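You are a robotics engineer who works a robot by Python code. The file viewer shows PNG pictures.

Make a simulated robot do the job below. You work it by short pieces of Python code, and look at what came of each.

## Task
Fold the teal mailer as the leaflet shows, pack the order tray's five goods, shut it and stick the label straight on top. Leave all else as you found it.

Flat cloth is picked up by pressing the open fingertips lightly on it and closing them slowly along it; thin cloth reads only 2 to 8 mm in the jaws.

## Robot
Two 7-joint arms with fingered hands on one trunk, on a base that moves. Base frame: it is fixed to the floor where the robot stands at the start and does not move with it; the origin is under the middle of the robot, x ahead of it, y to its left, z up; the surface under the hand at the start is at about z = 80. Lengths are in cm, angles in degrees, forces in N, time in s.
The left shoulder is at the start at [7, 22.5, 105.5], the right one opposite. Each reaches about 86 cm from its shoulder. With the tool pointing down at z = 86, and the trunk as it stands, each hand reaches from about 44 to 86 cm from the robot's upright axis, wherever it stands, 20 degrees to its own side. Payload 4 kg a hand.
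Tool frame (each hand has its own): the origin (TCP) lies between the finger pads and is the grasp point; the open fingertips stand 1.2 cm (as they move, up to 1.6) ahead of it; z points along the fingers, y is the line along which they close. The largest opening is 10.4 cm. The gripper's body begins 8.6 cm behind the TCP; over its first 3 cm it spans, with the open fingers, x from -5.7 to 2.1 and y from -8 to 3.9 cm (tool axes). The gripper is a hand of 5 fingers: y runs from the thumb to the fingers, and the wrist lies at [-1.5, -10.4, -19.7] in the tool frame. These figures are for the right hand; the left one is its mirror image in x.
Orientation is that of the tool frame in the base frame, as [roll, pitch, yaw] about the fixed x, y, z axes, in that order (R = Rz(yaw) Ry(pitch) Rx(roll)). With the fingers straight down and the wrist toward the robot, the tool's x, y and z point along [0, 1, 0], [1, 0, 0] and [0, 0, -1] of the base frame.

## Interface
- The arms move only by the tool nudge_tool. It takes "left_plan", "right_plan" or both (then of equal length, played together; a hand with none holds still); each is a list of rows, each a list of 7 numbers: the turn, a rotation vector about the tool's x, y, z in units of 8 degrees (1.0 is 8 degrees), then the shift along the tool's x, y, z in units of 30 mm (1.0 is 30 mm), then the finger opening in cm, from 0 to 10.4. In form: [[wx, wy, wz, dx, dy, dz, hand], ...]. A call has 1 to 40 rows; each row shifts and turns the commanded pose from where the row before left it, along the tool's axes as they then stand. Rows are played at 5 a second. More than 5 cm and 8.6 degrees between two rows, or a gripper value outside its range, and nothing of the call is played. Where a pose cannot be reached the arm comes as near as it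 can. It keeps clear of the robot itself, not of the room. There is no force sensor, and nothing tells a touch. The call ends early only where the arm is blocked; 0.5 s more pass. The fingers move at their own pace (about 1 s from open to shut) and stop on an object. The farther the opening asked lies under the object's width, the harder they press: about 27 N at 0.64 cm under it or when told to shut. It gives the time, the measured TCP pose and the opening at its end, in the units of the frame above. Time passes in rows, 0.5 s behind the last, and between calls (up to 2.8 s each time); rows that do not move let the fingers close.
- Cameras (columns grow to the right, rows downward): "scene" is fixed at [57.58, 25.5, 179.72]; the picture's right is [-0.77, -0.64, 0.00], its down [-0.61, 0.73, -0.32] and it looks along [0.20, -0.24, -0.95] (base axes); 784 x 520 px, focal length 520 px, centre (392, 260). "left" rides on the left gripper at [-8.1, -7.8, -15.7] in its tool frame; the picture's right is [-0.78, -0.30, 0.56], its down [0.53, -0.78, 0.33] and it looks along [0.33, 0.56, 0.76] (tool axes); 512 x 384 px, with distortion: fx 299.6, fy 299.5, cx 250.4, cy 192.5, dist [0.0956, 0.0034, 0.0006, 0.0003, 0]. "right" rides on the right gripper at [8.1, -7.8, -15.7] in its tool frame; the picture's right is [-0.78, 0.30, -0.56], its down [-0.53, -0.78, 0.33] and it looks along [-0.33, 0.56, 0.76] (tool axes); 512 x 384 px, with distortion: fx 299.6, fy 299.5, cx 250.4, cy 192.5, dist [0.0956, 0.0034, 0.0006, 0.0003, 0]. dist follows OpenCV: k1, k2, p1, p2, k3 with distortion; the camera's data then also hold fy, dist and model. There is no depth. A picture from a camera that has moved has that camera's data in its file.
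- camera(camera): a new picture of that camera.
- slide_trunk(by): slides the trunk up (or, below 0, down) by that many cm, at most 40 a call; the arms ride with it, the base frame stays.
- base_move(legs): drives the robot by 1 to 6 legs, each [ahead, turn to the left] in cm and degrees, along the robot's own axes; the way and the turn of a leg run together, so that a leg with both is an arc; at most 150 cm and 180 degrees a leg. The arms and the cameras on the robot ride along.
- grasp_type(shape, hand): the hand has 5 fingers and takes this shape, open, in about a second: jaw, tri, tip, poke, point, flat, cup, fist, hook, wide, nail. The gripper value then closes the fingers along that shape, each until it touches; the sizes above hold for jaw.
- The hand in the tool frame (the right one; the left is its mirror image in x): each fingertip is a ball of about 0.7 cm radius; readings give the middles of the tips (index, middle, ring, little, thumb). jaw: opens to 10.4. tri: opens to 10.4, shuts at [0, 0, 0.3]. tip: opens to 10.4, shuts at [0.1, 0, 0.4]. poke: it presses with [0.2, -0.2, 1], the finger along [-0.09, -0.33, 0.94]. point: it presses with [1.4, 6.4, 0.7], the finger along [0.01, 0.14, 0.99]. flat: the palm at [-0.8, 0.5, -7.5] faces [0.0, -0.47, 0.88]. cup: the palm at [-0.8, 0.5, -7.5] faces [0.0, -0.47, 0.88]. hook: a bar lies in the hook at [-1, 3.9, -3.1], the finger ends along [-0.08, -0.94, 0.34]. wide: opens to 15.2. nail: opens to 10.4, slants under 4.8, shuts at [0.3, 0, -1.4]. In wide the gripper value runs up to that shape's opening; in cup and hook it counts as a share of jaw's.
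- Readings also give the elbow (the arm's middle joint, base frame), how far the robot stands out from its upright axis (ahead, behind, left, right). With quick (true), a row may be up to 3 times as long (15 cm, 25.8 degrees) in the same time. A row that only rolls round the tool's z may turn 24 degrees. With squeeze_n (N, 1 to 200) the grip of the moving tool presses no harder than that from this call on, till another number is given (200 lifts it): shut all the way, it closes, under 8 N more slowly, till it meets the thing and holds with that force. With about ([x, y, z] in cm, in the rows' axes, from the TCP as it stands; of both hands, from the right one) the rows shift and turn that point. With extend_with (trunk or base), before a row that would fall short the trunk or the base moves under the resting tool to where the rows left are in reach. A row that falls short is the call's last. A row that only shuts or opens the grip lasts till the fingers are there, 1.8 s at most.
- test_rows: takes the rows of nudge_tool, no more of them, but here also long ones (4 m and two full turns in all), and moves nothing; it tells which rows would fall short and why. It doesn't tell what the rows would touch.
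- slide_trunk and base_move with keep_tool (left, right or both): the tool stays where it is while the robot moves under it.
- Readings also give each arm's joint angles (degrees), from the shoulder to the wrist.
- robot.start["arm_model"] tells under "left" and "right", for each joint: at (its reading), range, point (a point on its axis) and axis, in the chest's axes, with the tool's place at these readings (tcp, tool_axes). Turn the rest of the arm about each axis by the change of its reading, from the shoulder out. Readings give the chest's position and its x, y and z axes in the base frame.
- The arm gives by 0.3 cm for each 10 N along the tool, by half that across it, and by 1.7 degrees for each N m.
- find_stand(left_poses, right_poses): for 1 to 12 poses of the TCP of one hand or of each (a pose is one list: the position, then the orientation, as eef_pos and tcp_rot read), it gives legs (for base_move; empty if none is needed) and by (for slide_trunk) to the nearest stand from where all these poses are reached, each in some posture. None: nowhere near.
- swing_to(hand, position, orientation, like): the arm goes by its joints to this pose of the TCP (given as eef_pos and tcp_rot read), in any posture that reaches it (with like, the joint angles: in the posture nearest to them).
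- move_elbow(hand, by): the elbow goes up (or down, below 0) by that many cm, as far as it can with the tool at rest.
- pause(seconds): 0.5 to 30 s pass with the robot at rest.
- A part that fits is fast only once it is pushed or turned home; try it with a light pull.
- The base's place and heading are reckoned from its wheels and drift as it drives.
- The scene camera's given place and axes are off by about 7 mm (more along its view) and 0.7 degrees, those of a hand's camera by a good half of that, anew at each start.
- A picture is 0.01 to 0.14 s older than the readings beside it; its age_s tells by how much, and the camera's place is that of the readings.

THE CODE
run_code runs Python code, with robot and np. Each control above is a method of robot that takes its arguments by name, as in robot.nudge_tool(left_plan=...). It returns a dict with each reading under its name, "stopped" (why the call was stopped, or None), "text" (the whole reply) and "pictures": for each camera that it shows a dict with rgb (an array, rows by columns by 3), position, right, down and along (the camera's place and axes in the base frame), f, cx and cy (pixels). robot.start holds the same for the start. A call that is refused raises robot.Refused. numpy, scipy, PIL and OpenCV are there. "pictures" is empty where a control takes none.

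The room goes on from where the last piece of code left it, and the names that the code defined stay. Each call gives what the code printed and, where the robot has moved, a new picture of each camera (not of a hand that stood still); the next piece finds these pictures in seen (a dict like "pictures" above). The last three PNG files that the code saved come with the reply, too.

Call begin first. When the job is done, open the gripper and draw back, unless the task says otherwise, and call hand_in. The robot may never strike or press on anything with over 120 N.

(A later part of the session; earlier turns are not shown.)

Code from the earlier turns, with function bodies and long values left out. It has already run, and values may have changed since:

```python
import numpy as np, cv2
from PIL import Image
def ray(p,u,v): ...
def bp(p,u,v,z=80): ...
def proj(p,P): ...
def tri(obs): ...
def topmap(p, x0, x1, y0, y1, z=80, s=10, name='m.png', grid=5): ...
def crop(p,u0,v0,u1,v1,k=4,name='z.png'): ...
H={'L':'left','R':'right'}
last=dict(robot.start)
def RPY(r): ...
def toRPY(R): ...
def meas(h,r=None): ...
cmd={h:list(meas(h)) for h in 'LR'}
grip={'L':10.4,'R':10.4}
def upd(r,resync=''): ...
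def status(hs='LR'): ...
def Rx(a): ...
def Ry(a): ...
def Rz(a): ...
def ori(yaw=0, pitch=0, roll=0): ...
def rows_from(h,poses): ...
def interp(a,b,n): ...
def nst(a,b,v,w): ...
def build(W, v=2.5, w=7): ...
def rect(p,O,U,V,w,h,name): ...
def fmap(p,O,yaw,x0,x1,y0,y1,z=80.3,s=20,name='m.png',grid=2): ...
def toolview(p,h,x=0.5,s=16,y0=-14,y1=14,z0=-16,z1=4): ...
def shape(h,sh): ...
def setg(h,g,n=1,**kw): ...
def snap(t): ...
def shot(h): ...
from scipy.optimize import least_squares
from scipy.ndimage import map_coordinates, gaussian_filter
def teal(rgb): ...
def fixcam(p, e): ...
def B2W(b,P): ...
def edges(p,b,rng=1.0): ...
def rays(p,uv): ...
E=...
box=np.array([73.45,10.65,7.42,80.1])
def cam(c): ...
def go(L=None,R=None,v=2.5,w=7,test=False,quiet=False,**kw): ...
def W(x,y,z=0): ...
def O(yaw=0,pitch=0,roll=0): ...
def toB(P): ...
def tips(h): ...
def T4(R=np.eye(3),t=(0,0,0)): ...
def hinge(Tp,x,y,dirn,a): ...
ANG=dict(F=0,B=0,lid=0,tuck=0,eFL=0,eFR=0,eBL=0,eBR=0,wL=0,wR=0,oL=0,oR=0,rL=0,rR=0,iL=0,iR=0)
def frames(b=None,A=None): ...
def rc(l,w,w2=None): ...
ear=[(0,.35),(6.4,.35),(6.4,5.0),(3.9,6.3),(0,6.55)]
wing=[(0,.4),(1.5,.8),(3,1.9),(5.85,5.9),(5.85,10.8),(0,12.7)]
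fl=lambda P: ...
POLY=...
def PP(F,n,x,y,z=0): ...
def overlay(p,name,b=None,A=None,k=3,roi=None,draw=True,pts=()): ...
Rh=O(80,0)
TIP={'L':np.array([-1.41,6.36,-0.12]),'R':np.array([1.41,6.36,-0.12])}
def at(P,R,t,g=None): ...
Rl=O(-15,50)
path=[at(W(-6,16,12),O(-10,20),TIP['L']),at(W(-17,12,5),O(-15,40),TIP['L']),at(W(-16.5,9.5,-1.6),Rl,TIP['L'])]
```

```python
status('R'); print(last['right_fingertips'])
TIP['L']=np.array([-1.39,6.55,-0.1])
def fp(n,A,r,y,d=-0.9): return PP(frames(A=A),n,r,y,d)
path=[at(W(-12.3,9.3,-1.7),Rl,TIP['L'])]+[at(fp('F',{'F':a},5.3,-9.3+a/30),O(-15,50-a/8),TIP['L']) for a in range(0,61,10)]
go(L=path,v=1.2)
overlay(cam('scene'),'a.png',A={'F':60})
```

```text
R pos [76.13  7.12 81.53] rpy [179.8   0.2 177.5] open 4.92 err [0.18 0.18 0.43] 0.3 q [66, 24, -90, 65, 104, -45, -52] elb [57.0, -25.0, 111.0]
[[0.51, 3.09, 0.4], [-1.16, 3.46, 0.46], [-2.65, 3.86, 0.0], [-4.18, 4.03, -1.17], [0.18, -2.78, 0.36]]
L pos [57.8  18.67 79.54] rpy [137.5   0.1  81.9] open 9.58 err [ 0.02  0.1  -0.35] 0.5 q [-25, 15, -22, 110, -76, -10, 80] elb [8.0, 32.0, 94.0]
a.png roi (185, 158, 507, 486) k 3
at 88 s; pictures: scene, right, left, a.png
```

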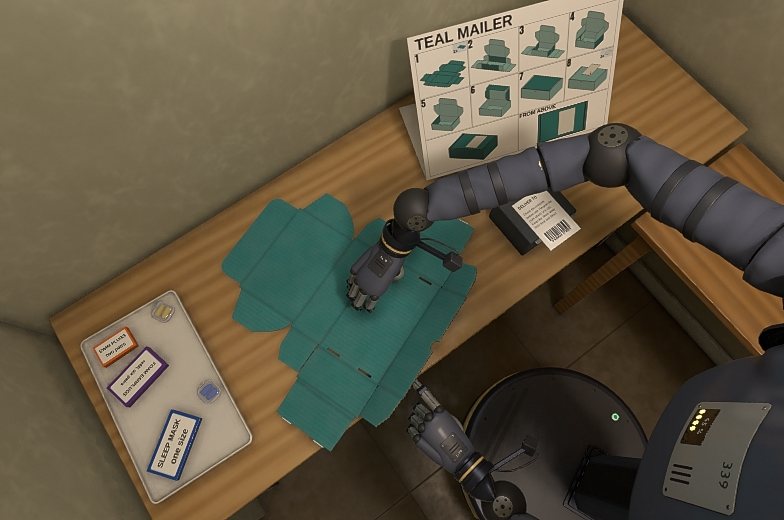

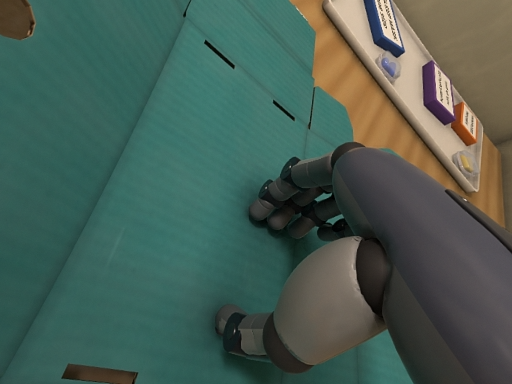

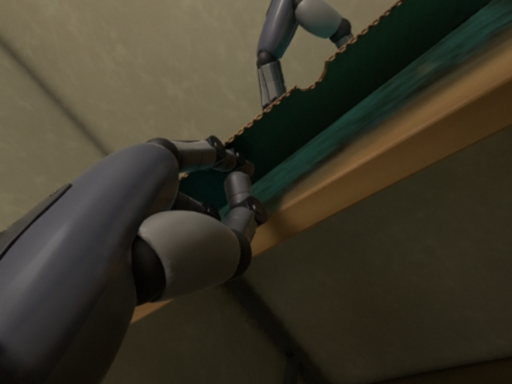

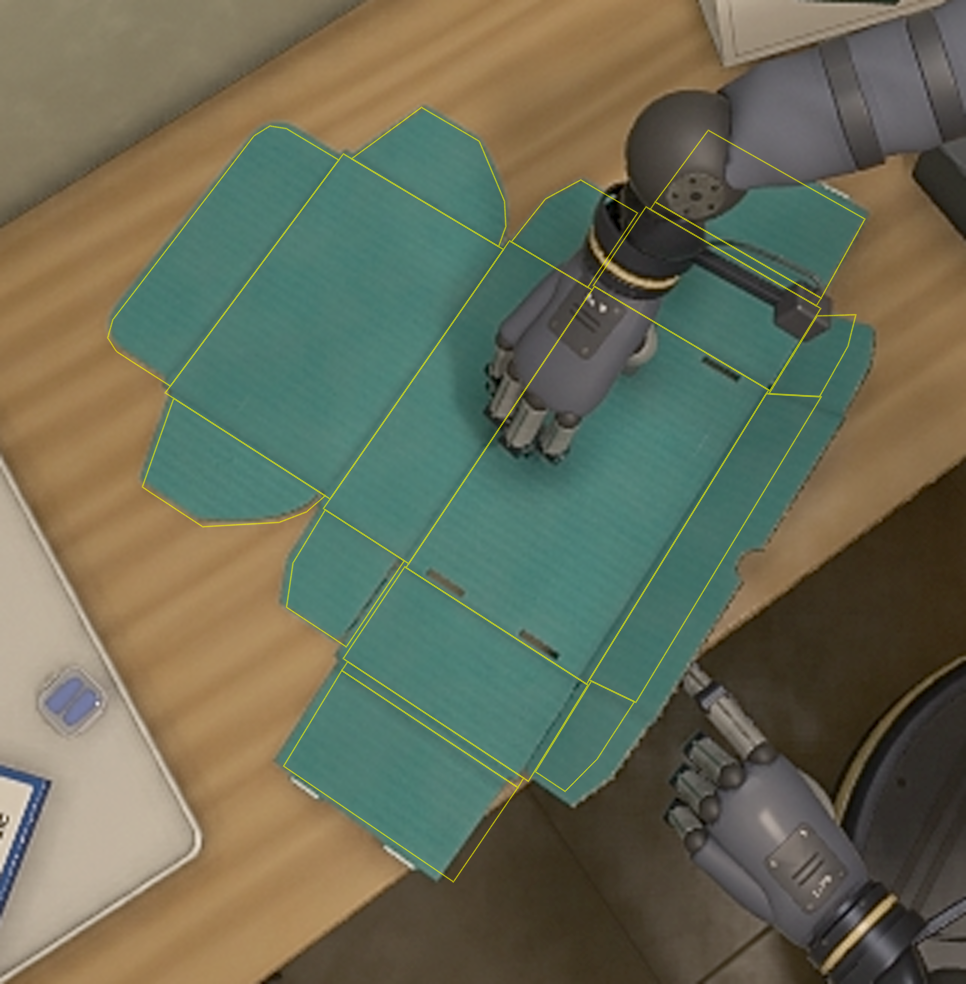

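```python
status(); print(last['right_fingertips'],last['left_fingertips'],grip)
print(toB(tips('L')),toB(tips('R')))
overlay(cam('right'),'a.png',A={'F':40},k=2);overlay(cam('left'),'b.png',A={'F':40},k=2)
```

```text
L pos [57.8  18.67 79.54] rpy [137.5   0.1  81.9] open 9.58 err [ 0.02  0.1  -0.35] 0.5 q [-25, 15, -22, 110, -76, -10, 80] elb [8.0, 32.0, 94.0]
R pos [76.29  7.16 82.06] rpy [-179.9    0.2  177.2] open 5.64 err [0.34 0.22 0.96] 0.3 q [67, 24, -90, 65, 103, -45, -51] elb [57.0, -25.0, 111.0]
[[0.5, 3.45, 0.45], [-1.11, 3.68, 0.36], [-2.65, 3.86, 0.0], [-4.18, 4.03, -1.17], [-0.02, -3.64, 0.19]] [[-1.36, 6.11, 0.01], [1.04, -0.71, -5.76], [2.56, -1.06, -6.31], [3.66, -0.92, -6.64], [-1.63, 3.07, -2.73]] {'L': np.float64(0.01), 'R': np.float64(6.0)}
[[-10.5    7.46   3.41]
 [-18.46  12.16   3.06]
 [-18.66  13.8    3.22]
 [-18.48  14.89   3.56]
 [-14.51   8.3    3.38]] [[ 2.49 -0.34  1.35]
 [ 4.11 -0.4   1.45]
 [ 5.66 -0.5   1.81]
 [ 7.19 -0.6   2.99]
 [ 1.74 -7.41  1.63]]
a.png roi (0, 0, 512, 384) k 2
b.png roi (0, 0, 512, 384) k 2
at 88 s; pictures: a.png, b.png
```

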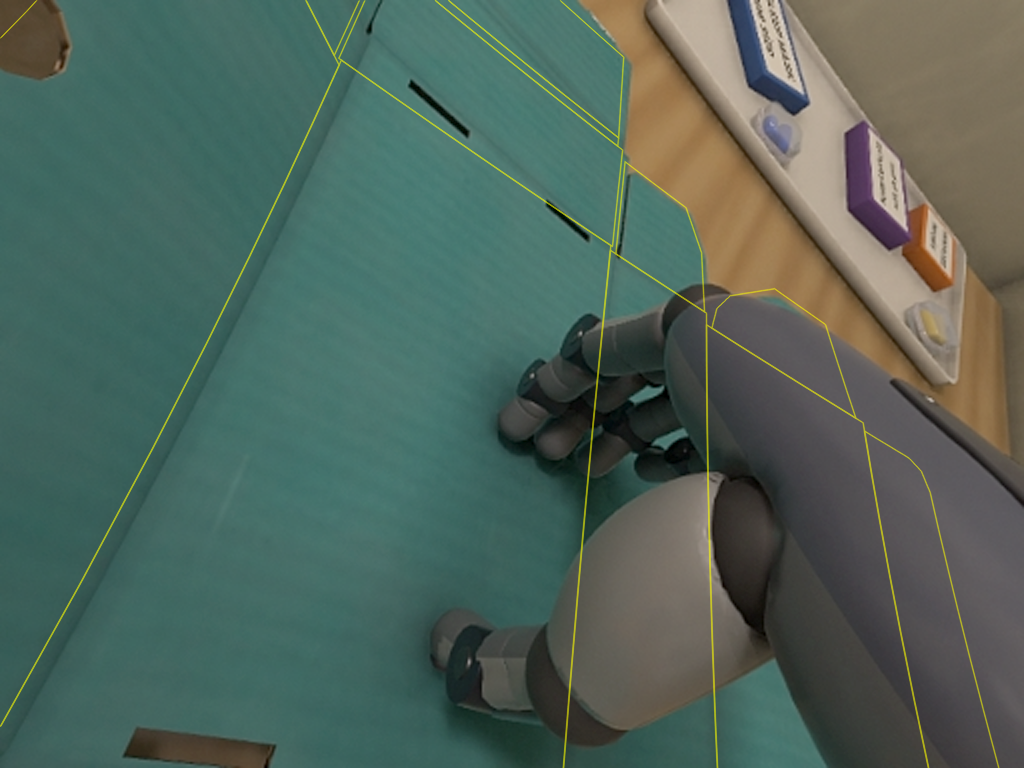

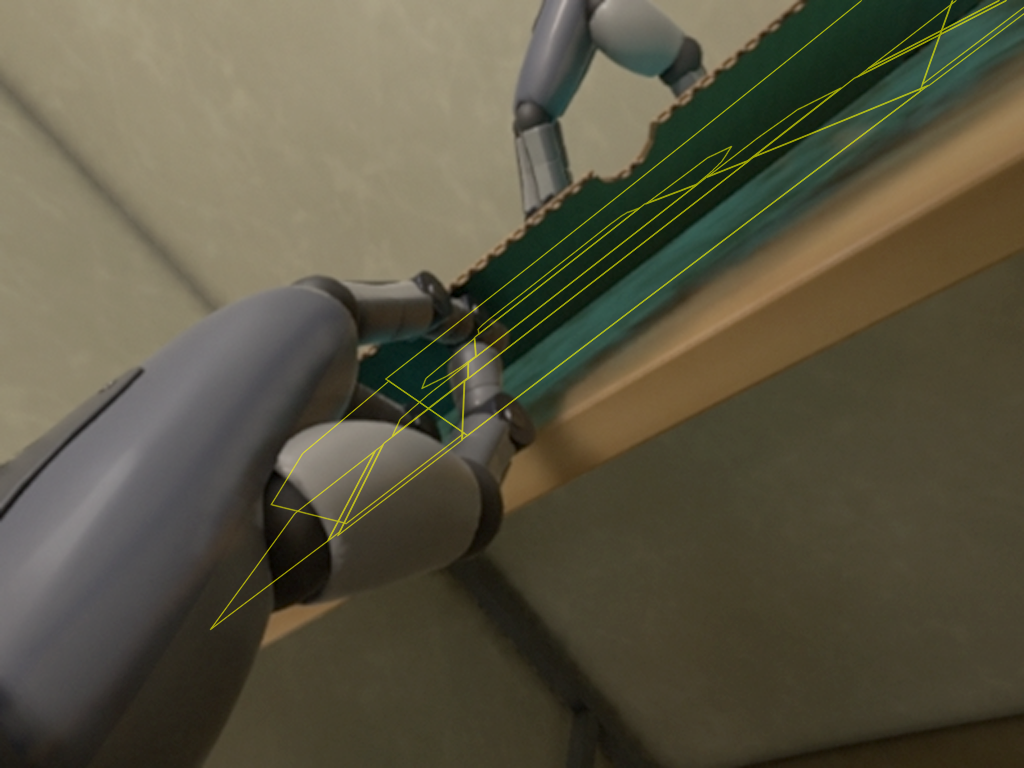

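```python
Rl=O(-15,42)
go(L=[at(W(-9.3,7,3.7),Rl,TIP['L']),at(W(-7.8,6.8,4.2),Rl,TIP['L'])],v=0.6)
status('R');print(toB(tips('L'))[0],last['left_fingertips'][0])
overlay(cam('scene'),'a.png',A={'F':90});overlay(cam('right'),'b.png',A={'F':90},k=2)
```

```text
L pos [60.09 18.6  79.65] rpy [137.7  -0.3  82. ] open 9.58 err [-0.17  0.2  -0.34] 0.6 q [-20, 17, -26, 108, -68, -14, 75] elb [11.0, 34.0, 93.0]
R pos [76.35  7.26 82.11] rpy [179.6   0.4 177.1] open 5.62 err [0.4  0.32 1.01] 0.6 q [67, 24, -90, 65, 103, -45, -51] elb [57.0, -25.0, 111.0]
[-8.23  7.07  3.5 ] [-1.36, 6.11, 0.01]
a.png roi (185, 158, 507, 486) k 3
b.png roi (0, 0, 512, 384) k 2
at 89 s; pictures: scene, left, a.png, b.png
```

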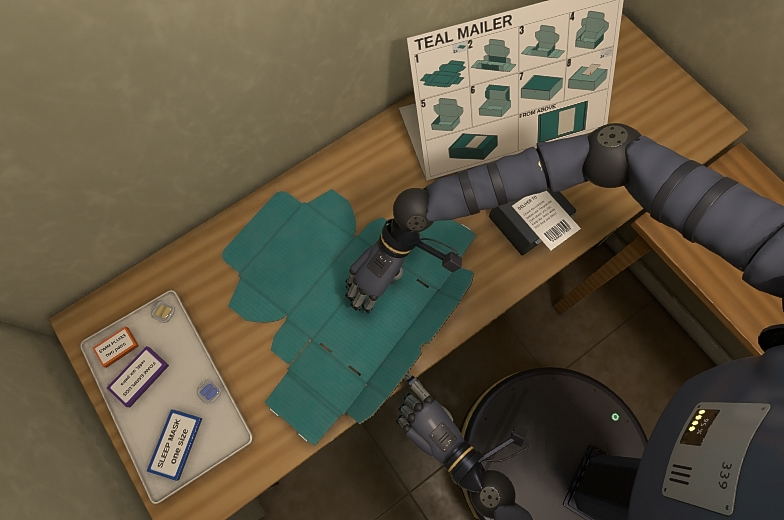

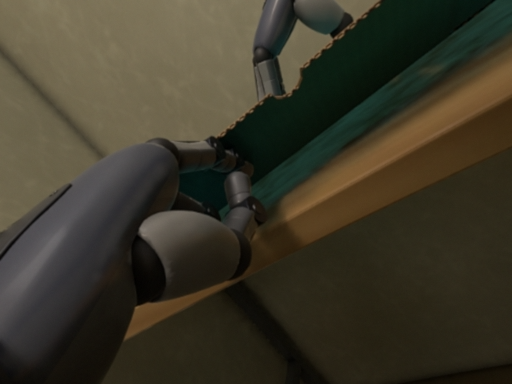

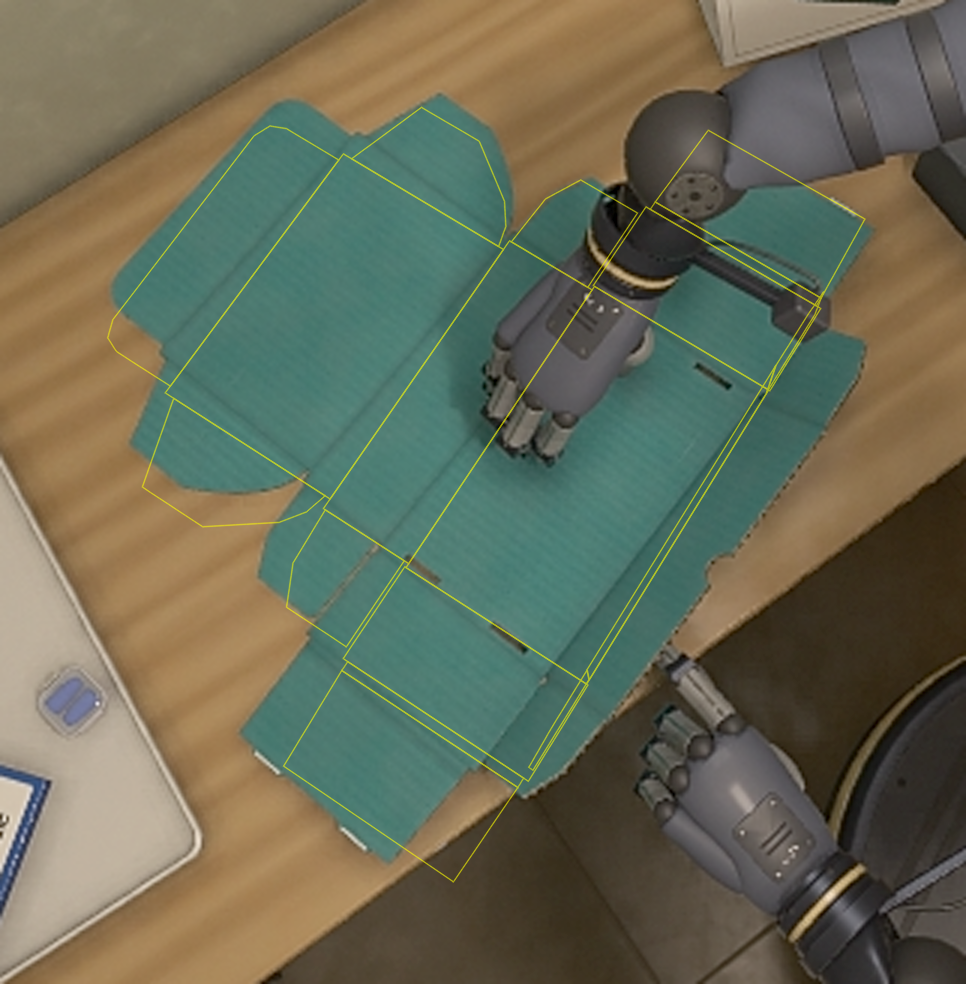

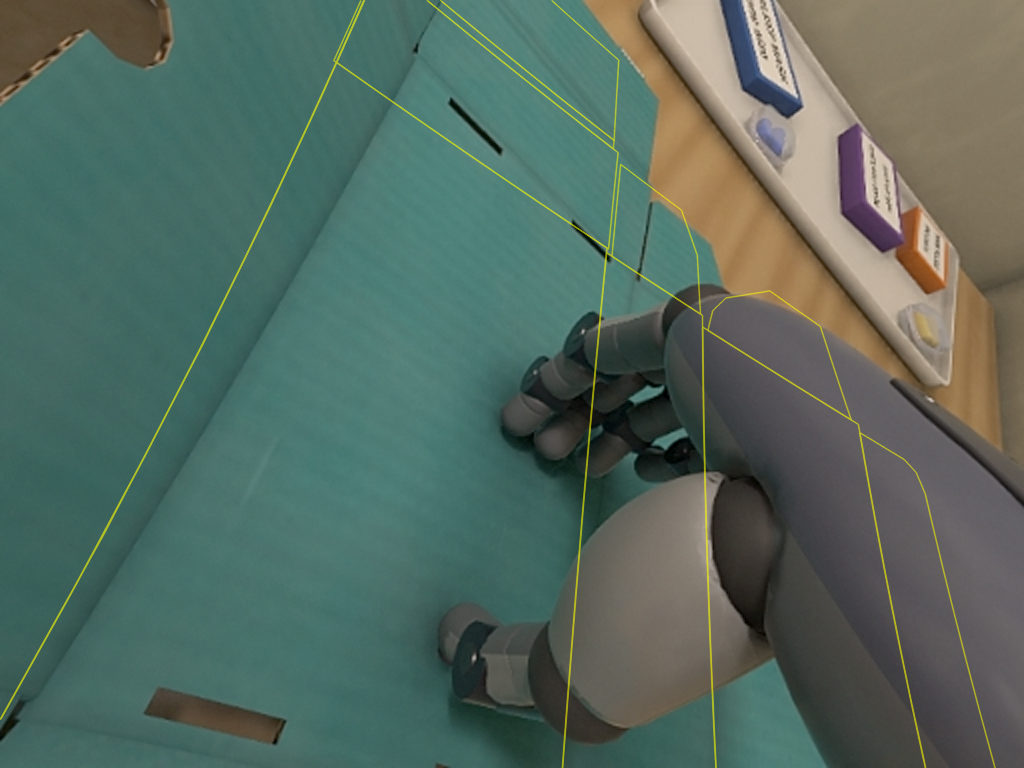

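```python
pS=cam('scene');pR=cam('right');pL=cam('left')
go(L=[at(W(-9.5,7,2.0),Rl,TIP['L']),at(W(-12,7,0.0),Rl,TIP['L']),at(W(-16,7,0.0),Rl,TIP['L'])],v=0.8)
status('R');print(toB(tips('L'))[0],last['left_fingertips'][0],last['right_fingertips'])
overlay(cam('scene'),'a.png',draw=False);overlay(cam('right'),'b.png',draw=False,k=2)
```

```text
L pos [52.19 17.56 75.58] rpy [137.8  -0.3  82. ] open 9.58 err [ 0.09  0.02 -0.21] 0.6 q [-28, 23, -34, 106, -106, -24, 114] elb [7.0, 36.0, 95.0]
R pos [76.28  7.05 81.42] rpy [179.7   0.1 177.3] open 5.73 err [0.33 0.11 0.32] 0.3 q [66, 24, -90, 65, 104, -45, -52] elb [57.0, -26.0, 111.0]
[-16.07   7.08  -0.39] [-1.31, 6.32, -0.06] [[0.63, 3.7, 0.41], [-1.1, 3.68, 0.27], [-2.65, 3.86, 0.0], [-4.18, 4.03, -1.17], [-0.02, -3.58, 0.19]]
a.png roi (185, 158, 512, 486) k 3
b.png roi (0, 0, 512, 384) k 2
at 92 s; pictures: scene, right, left, a.png, b.png
```

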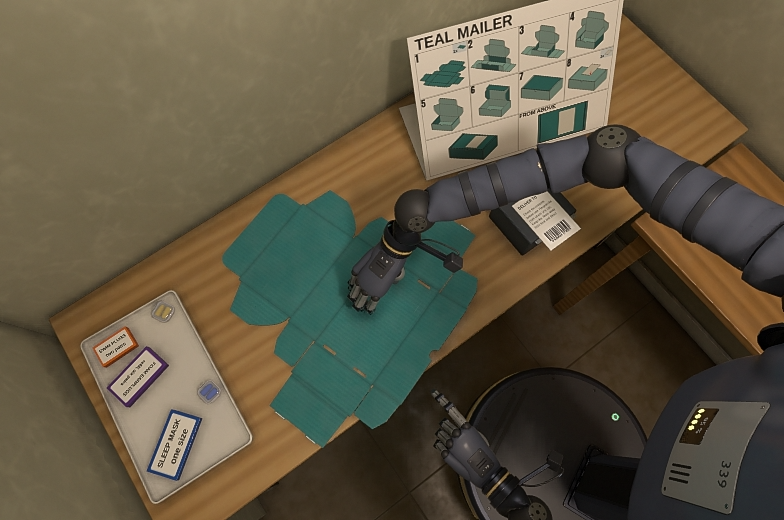

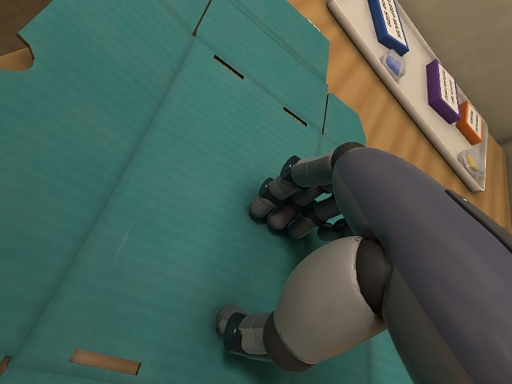

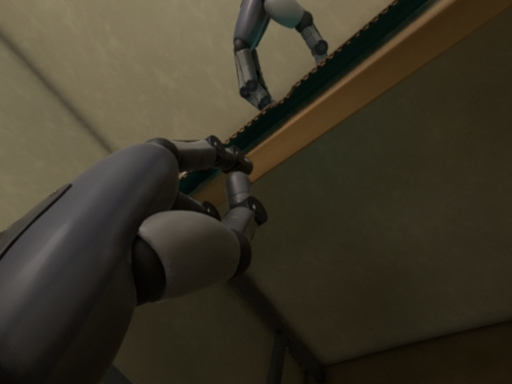

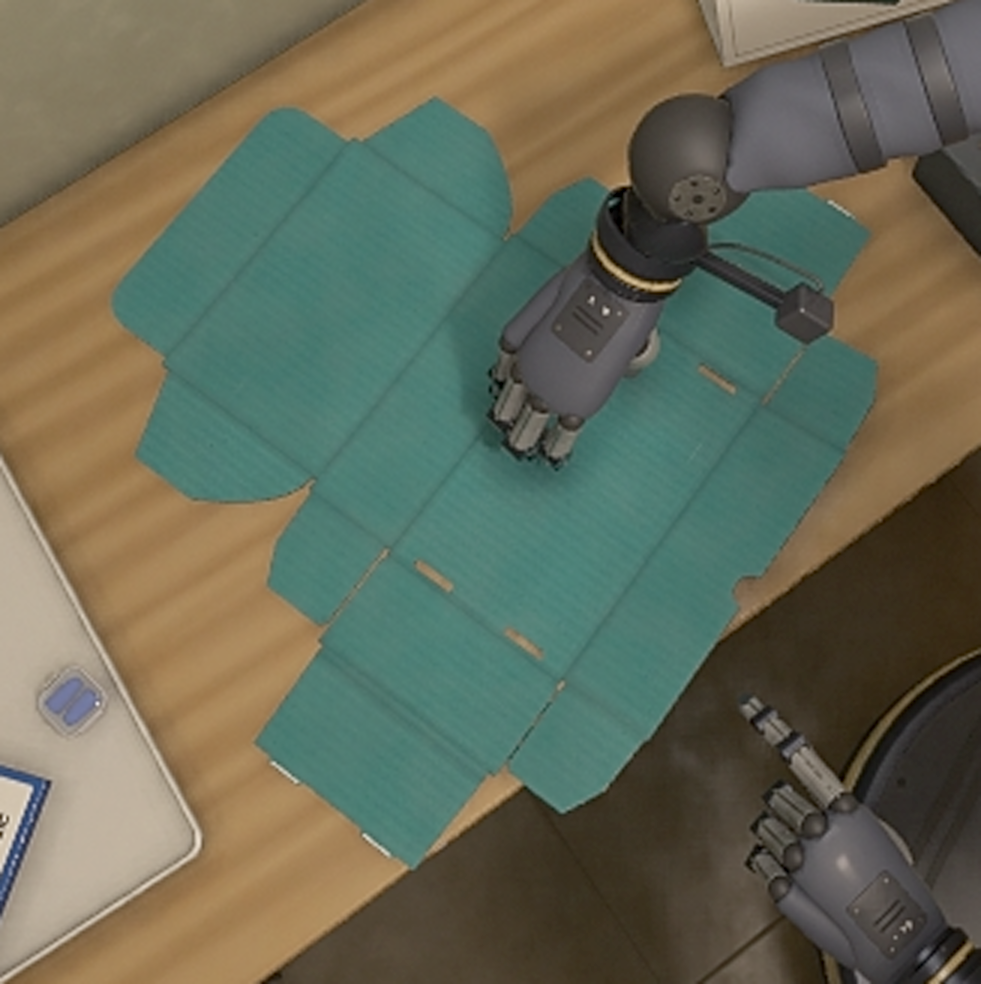

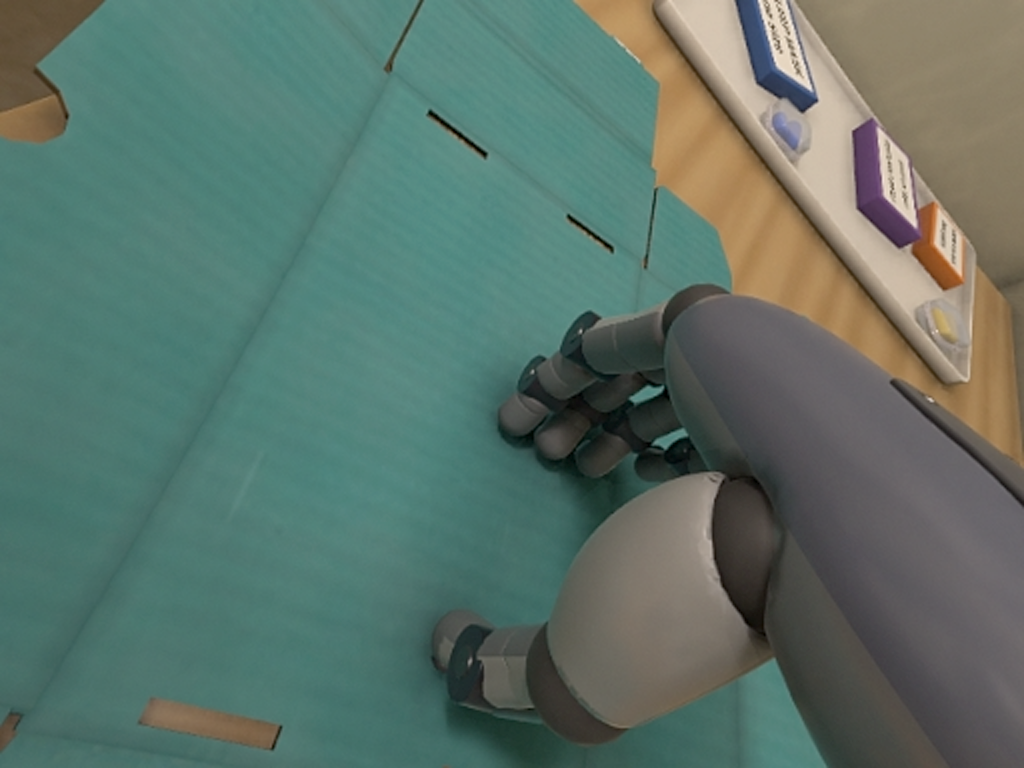

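```python
A=dict(ANG)
_frames=frames
def frames(b=None,A_=None,A=None):
    b=box if b is None else b; A={**ANG,**(A_ or A or {})}
    F=_frames(b,A)
    if A.get('pitch') or A.get('roll') or A.get('dz'):
        T=F['floor']@T4(Ry(A.get('pitch',0))@Rx(A.get('roll',0)),(0,0,A.get('dz',0)))@np.linalg.inv(F['floor'])
        F={n:T@M for n,M in F.items()}
    return F
def silpts(p,F,rng):
    Hh,Ww=p['rgb'].shape[:2]; k=3; mask=np.zeros((Hh*k,Ww*k),np.uint8); T=gaussian_filter(teal(p['rgb']),0.5); out=[]
    for n in POLY:
        P=np.array([PP(F,n,*q) for q in POLY[n]+POLY[n][:1]]); P=np.concatenate([np.linspace(a,c,8) for a,c in zip(P[:-1],P[1:])]); u=proj(p,P)
        if np.abs(u).max()<3000: cv2.fillPoly(mask,[np.round(((u+.5)*k-.5)*8).astype(np.int32)],1,shift=3)
    mask=cv2.morphologyEx(mask,cv2.MORPH_CLOSE,np.ones((9,9),np.uint8))
    ss=np.linspace(-rng,rng,int(rng*8)+1)
    for n in POLY:
        Q=np.array(POLY[n]+POLY[n][:1],float)
        for a,c in zip(Q[:-1],Q[1:]):
            Ln=np.linalg.norm(c-a)
            if Ln<1.4: continue
            for t in np.linspace(0.15,0.85,max(2,int(Ln/1.2))):
                q=a+(c-a)*t; u=proj(p,PP(F,n,*q)); d=proj(p,PP(F,n,*(q+(c-a)*0.01)))-u
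                if min(u)<rng+3 or u[0]>Ww-rng-4 or u[1]>Hh-rng-4 or np.linalg.norm(d)<1e-3: continue
                d/=np.linalg.norm(d); nn=np.array([-d[1],d[0]])
                m=lambda s_: mask[int((u[1]+s_*nn[1]+.5)*k),int((u[0]+s_*nn[0]+.5)*k)]
                if m(-1.2)==m(1.2): continue
                if m(1.2): nn=-nn
                uv=u+ss[:,None]*nn; v=map_coordinates(T,[uv[:,1],uv[:,0]],order=1)
                cr=np.where((v[:-1]>=0.08)&(v[1:]<0.08))[0]
                cr=[i for i in cr if v[min(len(v)-1,i+10)]<-0.06 and v[max(0,i-10)]>0.17]
                if not cr: continue
                i=min(cr,key=lambda i:abs(ss[i])); f=(v[i]-.08)/(v[i]-v[i+1])
                out.append((n,q,uv[i]+f*(uv[i+1]-uv[i]),nn))
    return out
def fit(pics,free=(),pose=True,b=None,A0=None,rngs=(12,6,3,2),pts=(),store=True):
    b=np.array(box if b is None else b,float); A1={**A,**(A0 or {})}
    def unpack(x):
        bb=b.copy(); 
        if pose: bb[:3]=x[:3]
        return bb,{**A1,**dict(zip(free,x[3:]))}
    x=np.r_[b[:3],[A1.get(k,0) for k in free]]; x0=x.copy()
    for rng in (rngs if pics else (0,)):
        F=frames(*unpack(x)); D=[(p,silpts(p,F,rng*(2 if 'dist' in p else 1))) for p in pics]
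        def res(x):
            F=frames(*unpack(x)); r=[(x-x0)*0.01]
            for p,d in D:
                if d:
                    u=proj(p,np.array([PP(F,n,*q) for n,q,_,_ in d])); r.append(((u-np.array([e[2] for e in d]))*np.array([e[3] for e in d])).sum(1)*(0.4 if 'dist' in p else 1))
            for p,n,q,uv in pts: r.append((proj(p,PP(F,n,*q))-uv)*(1 if 'dist' in p else 2))
            return np.concatenate(r)
        sol=least_squares(res,x,loss='soft_l1',f_scale=0.7); x=sol.x
    bb,AA=unpack(x); cnt={}
    for p,d in D:
        for e in d: cnt[e[0]]=cnt.get(e[0],0)+1
    print('box',bb,{k:round(AA[k],1) for k in free},'rms %.2f'%np.sqrt(np.mean(sol.fun**2)),cnt)
    if store: box[:]=bb; A.update(AA)
    return bb,AA
fit([cam('scene'),cam('right'),cam('left')],['F'],b=[74.2,10.4,3.5,80.25],A0={'F':12})
overlay(cam('scene'),'a.png',A=A)
b1,A1_=fit([pS,pR,pL],['F','pitch','dz','B'],b=[74.5,10.4,1.5,80.25],A0={'F':32,'pitch':7,'dz':.8,'B':7},store=False)
overlay(pS,'b.png',b1,A1_)
```

```text
box [74.18 11.    3.82 80.25] {'F': np.float64(10.8)} rms 0.41 {'F': 33, 'tuck': 19, 'eFL': 5, 'eFR': 8, 'eBL': 9, 'eBR': 7, 'wL': 16, 'wR': 16, 'iL': 24, 'iR': 6}
a.png roi (185, 154, 511, 482) k 3
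box [74.62 11.38  1.98 80.25] {'F': np.float64(36.8), 'pitch': np.float64(6.6), 'dz': np.float64(0.4), 'B': np.float64(7.1)} rms 0.34 {'F': 28, 'tuck': 19, 'eFL': 8, 'eFR': 5, 'eBL': 12, 'eBR': 6, 'wL': 16, 'wR': 16, 'iL': 24, 'iR': 4}
b.png roi (185, 153, 510, 480) k 3
at 92 s; pictures: a.png, b.png
```

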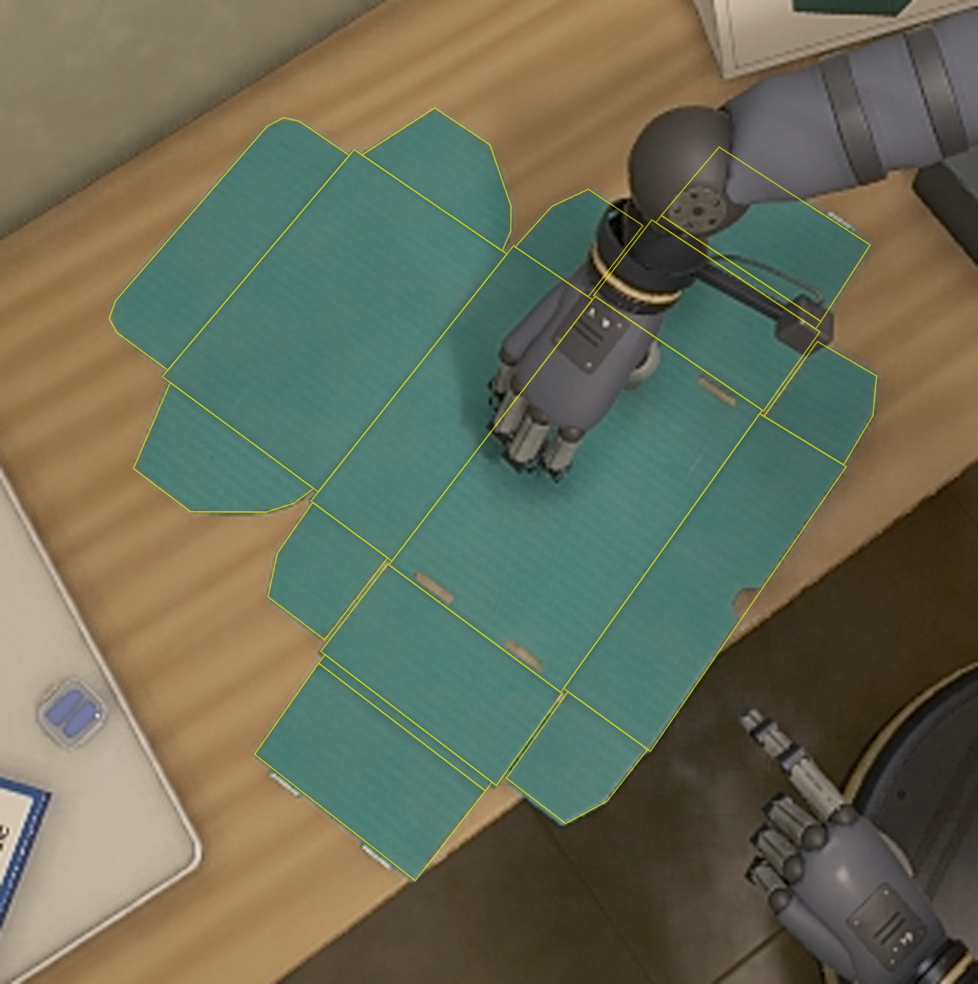

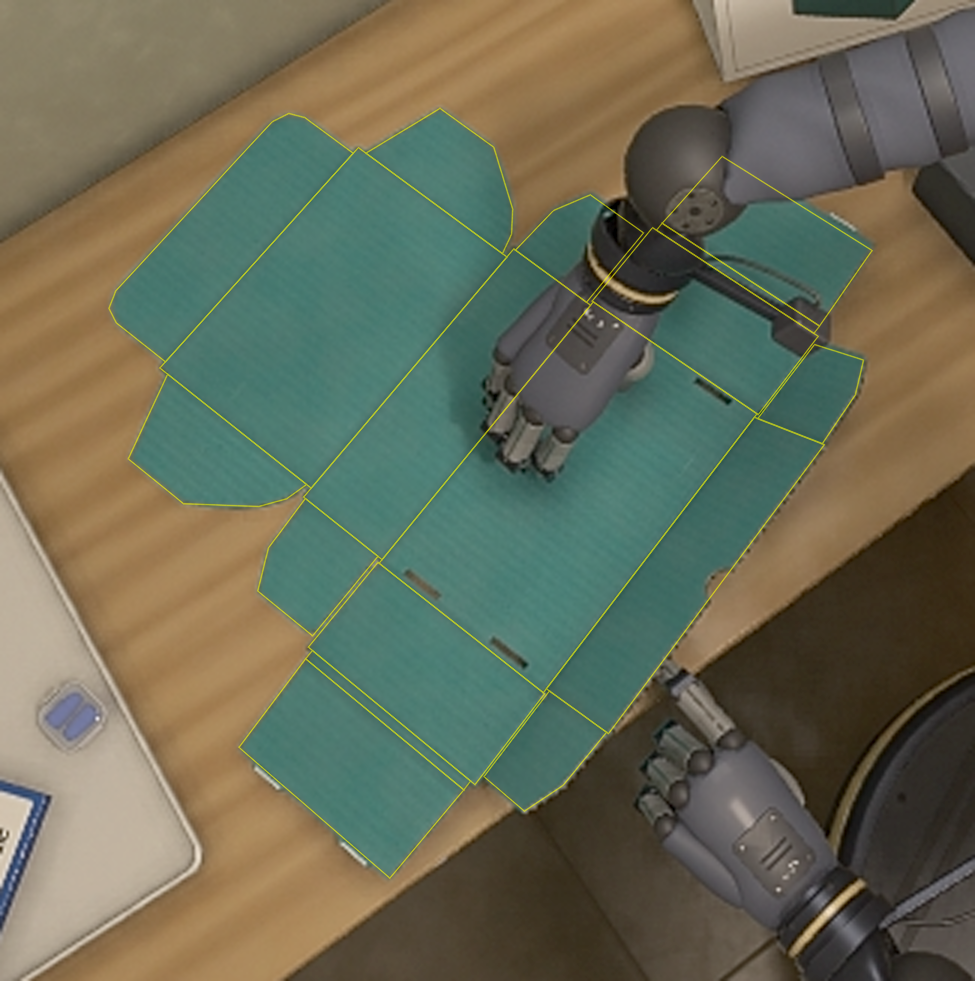

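```python
go(R=[(cmd['R'][0]+[0,0,2.5],None,None),(W(-2.5,2.5,3.3),O(84,0),8.0),(None,None,8.0),(None,None,8.0)],v=1.5)
go(R=(W(-2.5,2.5,0.55),),v=0.7)
TIP['L']=np.array([-1.35,6.3,-0.05])
Rl=O(-10,58)
path=[at(W(-15.5,8,-0.9),Rl,TIP['L']),at(W(-12.8,8,-0.4),Rl,TIP['L'])]+[at(fp('F',{'F':a},5.6-a/150,-8+a/40),O(-10,58-a/8),TIP['L']) for a in range(20,81,10)]
if go(L=path,test=True): go(L=path,v=0.8)
status('R');print(toB(tips('L'))[0],last['left_fingertips'][0],last['right_fingertips'])
fit([cam('scene'),cam('left')],['F'],A0={'F':78})
overlay(cam('scene'),'a.png',A=A)
```

```text
R pos [71.64 13.33 83.72] rpy [179.9   0.1 177.9] open 7.58 err [ 0.12 -0.    0.17] 0.2 q [71, 20, -96, 74, 96, -40, -35] elb [59.0, -23.0, 113.0]
R pos [71.67 13.56 81.41] rpy [179.3   0.1 177.9] open 7.82 err [0.15 0.23 0.61] 0.7 q [68, 19, -95, 71, 96, -39, -38] elb [58.0, -23.0, 111.0]
every row is in reach
L pos [61.12 18.22 80.31] rpy [131.9  -0.3  83.4] open 9.58 err [-0.06  0.01 -0.06] 0.5 q [-19, 14, -26, 104, -102, -14, 108] elb [11.0, 32.0, 93.0]
R pos [71.7  13.56 81.51] rpy [179.5   0.3 177.5] open 8.22 err [0.18 0.23 0.71] 0.7 q [68, 19, -95, 71, 96, -39, -38] elb [58.0, -23.0, 111.0]
[-8.84  5.95  4.75] [-1.39, 6.19, -0.13] [[0.59, 4.78, 0.42], [-1.08, 4.65, 0.43], [-2.73, 4.7, 0.0], [-4.3, 4.76, -1.49], [-0.06, -4.71, 0.3]]
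box [74.83 10.9   5.43 80.25] {'F': np.float64(76.7)} rms 0.31 {'F': 16, 'tuck': 19, 'eFL': 6, 'eFR': 4, 'eBL': 8, 'eBR': 8, 'wL': 16, 'wR': 16, 'iL': 19, 'iR': 7}
a.png roi (182, 153, 504, 480) k 3
at 101 s; pictures: scene, right, left, a.png
```

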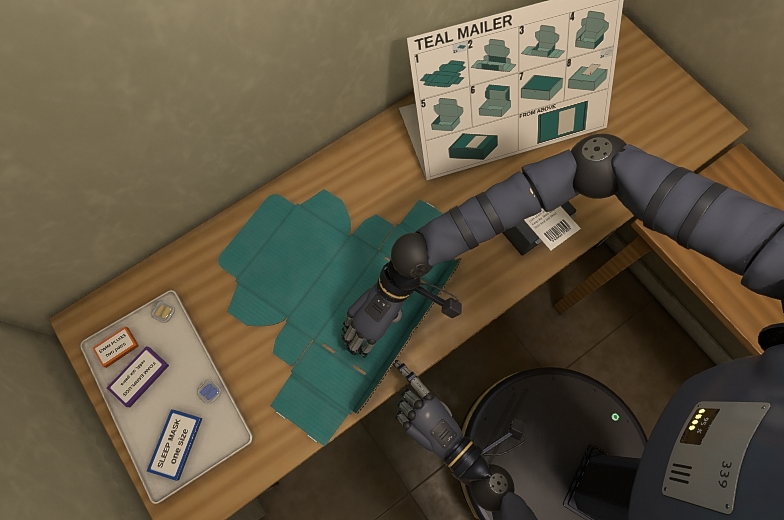

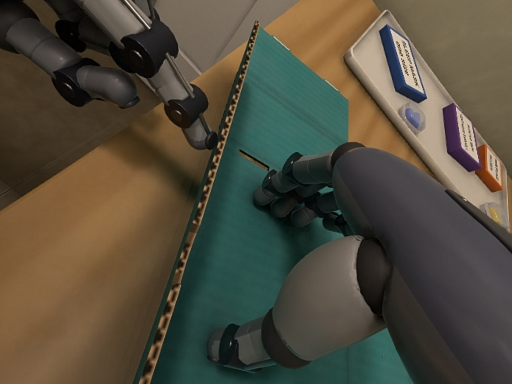

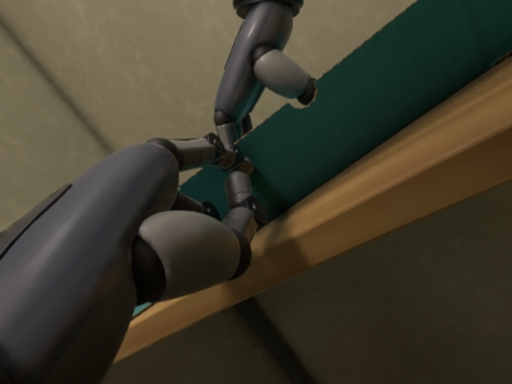

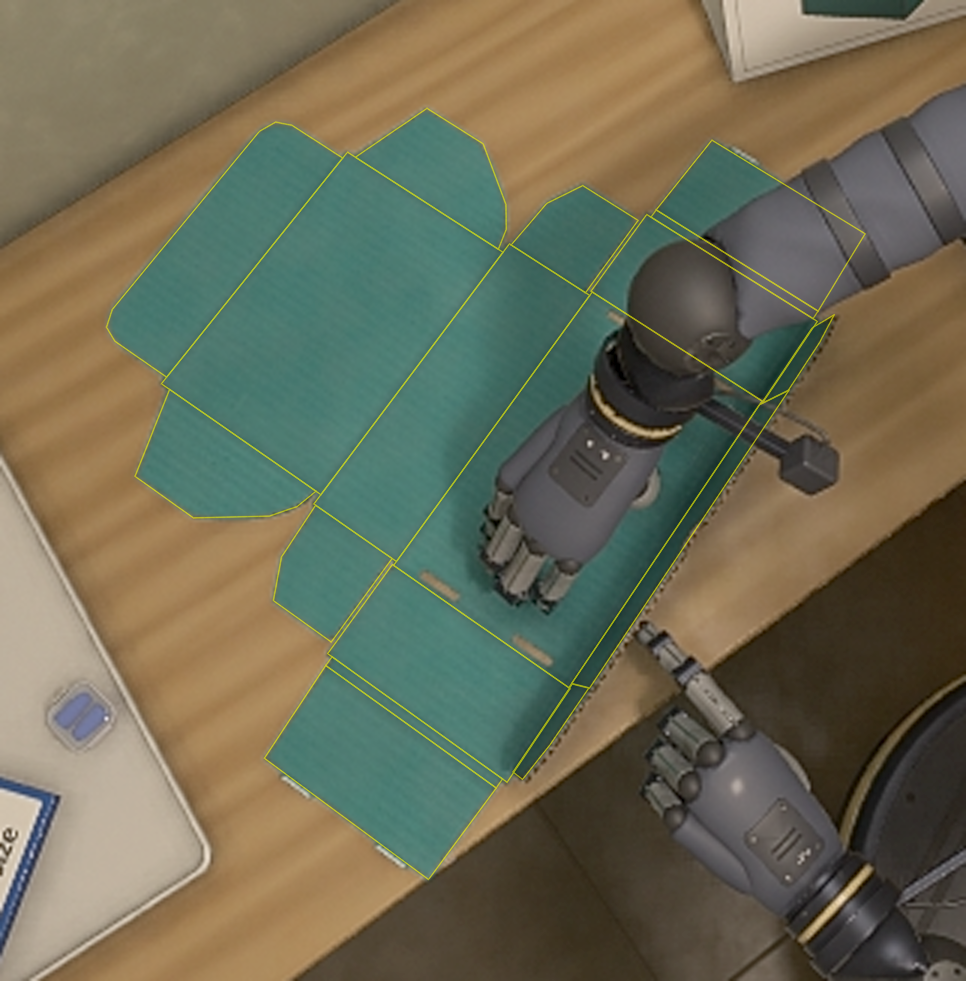

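```python
def up(h,d): return (cmd[h][0]+[0,0,d],None,None)
Rl=O(-10,45)
go(L=[at(fp('F',{'F':a},5.2,-5.5),Rl,TIP['L']) for a in (60,45,35)],v=1)
fit([cam('scene'),cam('left')],['F'],A0={'F':50})
go(R=[up('R',1.0),up('R',2.5),(W(0.3,2,3),O(84,0),8.0)],v=1.0)
go(R=(W(0.3,2,0.5),),v=0.7)
fit([cam('scene'),cam('left')],['F'])
path=[at(fp('F',{'F':a},5.2,-4.5),O(-10,45-(a-50)/6),TIP['L']) for a in list(range(40,111,10))+[118]]
if go(L=path,test=True): go(L=path,v=0.8)
status('R');print(toB(tips('L'))[0],last['left_fingertips'][0],last['right_fingertips'])
fit([cam('scene'),cam('left'),cam('right')],['F'],A0={'F':115})
overlay(cam('scene'),'a.png',A=A)
```

```text
L pos [58.68 16.94 77.69] rpy [135.   -0.1  85.1] open 0.0 err [ 0.24 -0.03 -0.32] 0.3 q [-21, 15, -30, 103, -100, -20, 105] elb [10.0, 32.0, 93.0]
box [74.84 10.89  5.45 80.25] {'F': np.float64(45.2)} rms 0.27 {'F': 13, 'tuck': 19, 'eFL': 7, 'eFR': 8, 'eBL': 8, 'eBR': 8, 'wL': 16, 'wR': 16, 'iL': 17, 'iR': 7}
R pos [75.05 12.87 83.51] rpy [179.9  -0.1 179.6] open 7.76 err [ 0.11 -0.04  0.26] 0.2 q [69, 17, -92, 63, 103, -45, -47] elb [59.0, -21.0, 112.0]
R pos [75.11 13.04 81.46] rpy [179.5   0.1 179.5] open 7.7 err [0.17 0.13 0.71] 0.5 q [66, 16, -91, 60, 103, -44, -50] elb [58.0, -21.0, 111.0]
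box [74.85 10.89  5.47 80.25] {'F': np.float64(45.0)} rms 0.26 {'F': 15, 'tuck': 19, 'eFL': 7, 'eFR': 8, 'eBL': 8, 'eBR': 6, 'wL': 16, 'wR': 16, 'iL': 18, 'iR': 5}
every row is in reach
L pos [64.2  16.55 81.7 ] rpy [146.   -0.2  84.8] open 0.0 err [ 0.06 -0.08 -0.03] 0.8 q [-5, 21, -39, 110, -38, -36, 55] elb [19.0, 37.0, 92.0]
R pos [75.25 13.06 81.43] rpy [179.4   0.3 179.3] open 8.07 err [0.31 0.15 0.68] 0.7 q [67, 16, -91, 60, 103, -44, -50] elb [58.0, -20.0, 111.0]
[-4.97  4.31  5.23] [-1.34, 6.62, -0.1] [[0.59, 4.78, 0.42], [-1.11, 4.73, 0.37], [-2.73, 4.7, 0.0], [-4.3, 4.76, -1.49], [0.09, -4.7, 0.29]]
box [75.17 10.93  5.82 80.25] {'F': np.float64(121.5)} rms 0.38 {'floor': 31, 'F': 36, 'tuck': 32, 'eBL': 8, 'eBR': 7, 'wL': 16, 'wR': 16, 'oL': 10, 'iL': 32, 'oR': 4, 'iR': 5, 'eFL': 1}
a.png roi (180, 153, 502, 479) k 3
at 111 s; pictures: scene, right, left, a.png
```

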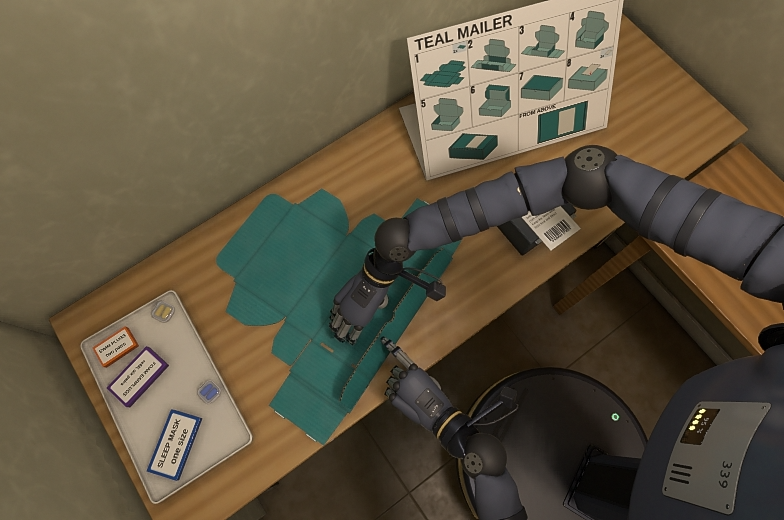

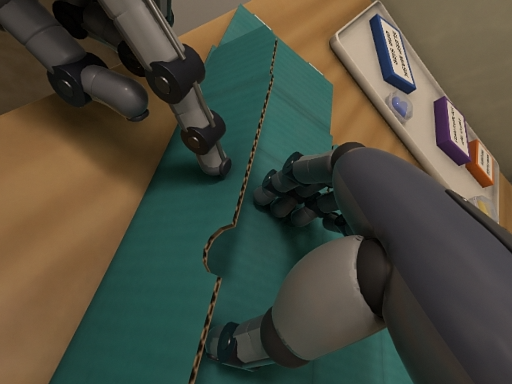

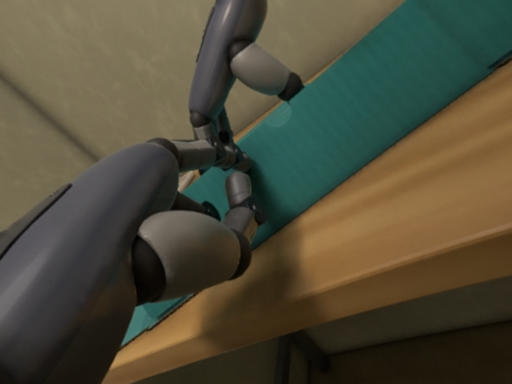

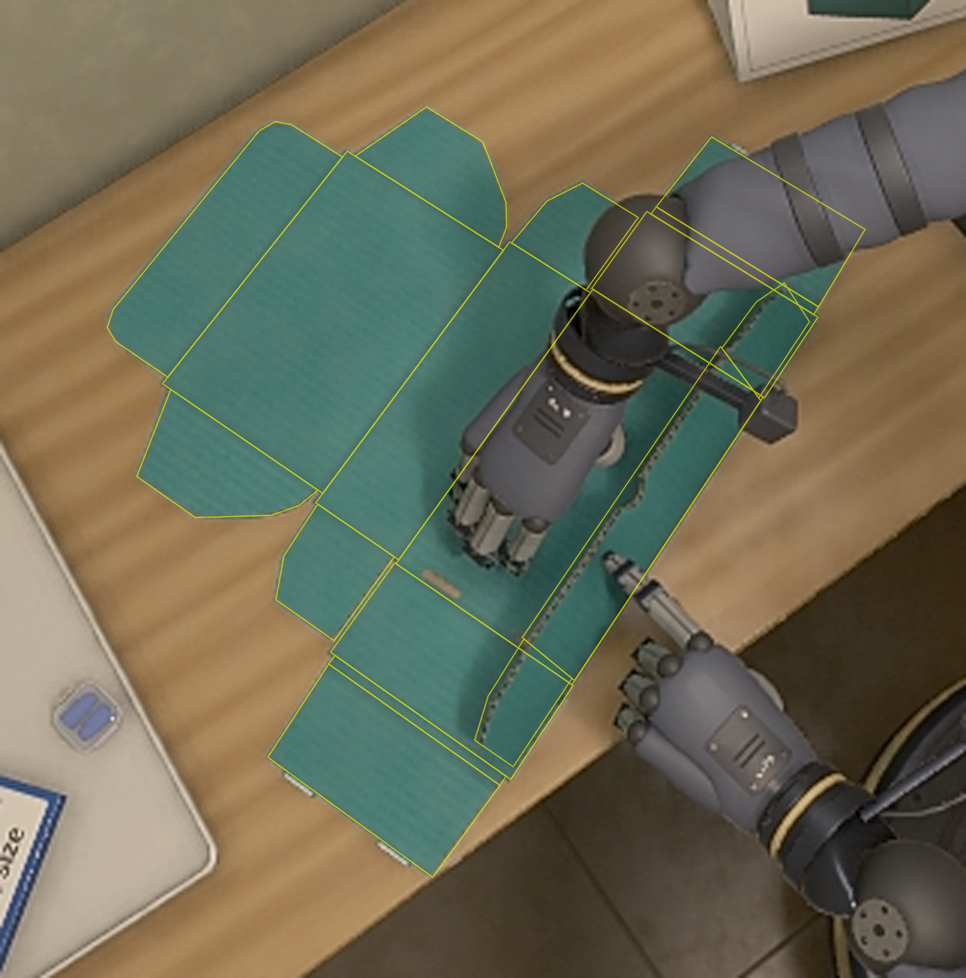

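```python
Rl=O(-10,38)
go(L=[at(fp('F',{'F':a},5.2,-4.5),Rl,TIP['L']) for a in (105,90,75,62)],v=1)
fit([cam('scene'),cam('left')],['F'],A0={'F':82})
overlay(cam('scene'),'a.png',A=A)
upd(robot.pause(seconds=8))
fit([cam('scene'),cam('left')],['F'])
```

```text
L pos [59.95 16.13 80.32] rpy [141.8  -0.   85.5] open 0.0 err [ 0.09  0.04 -0.18] 0.4 q [-16, 17, -34, 111, -57, -28, 65] elb [13.0, 34.0, 93.0]
box [75.22 10.97  5.77 80.25] {'F': np.float64(76.4)} rms 0.30 {'F': 17, 'tuck': 19, 'eFL': 6, 'eFR': 4, 'eBL': 8, 'eBR': 7, 'wL': 16, 'wR': 16, 'iL': 19, 'iR': 5}
a.png roi (179, 153, 502, 479) k 3
box [75.23 10.97  5.78 80.25] {'F': np.float64(76.4)} rms 0.30 {'F': 17, 'tuck': 19, 'eFL': 6, 'eFR': 4, 'eBL': 8, 'eBR': 7, 'wL': 16, 'wR': 16, 'iL': 19, 'iR': 5}
at 120 s; pictures: scene, left, a.png
```

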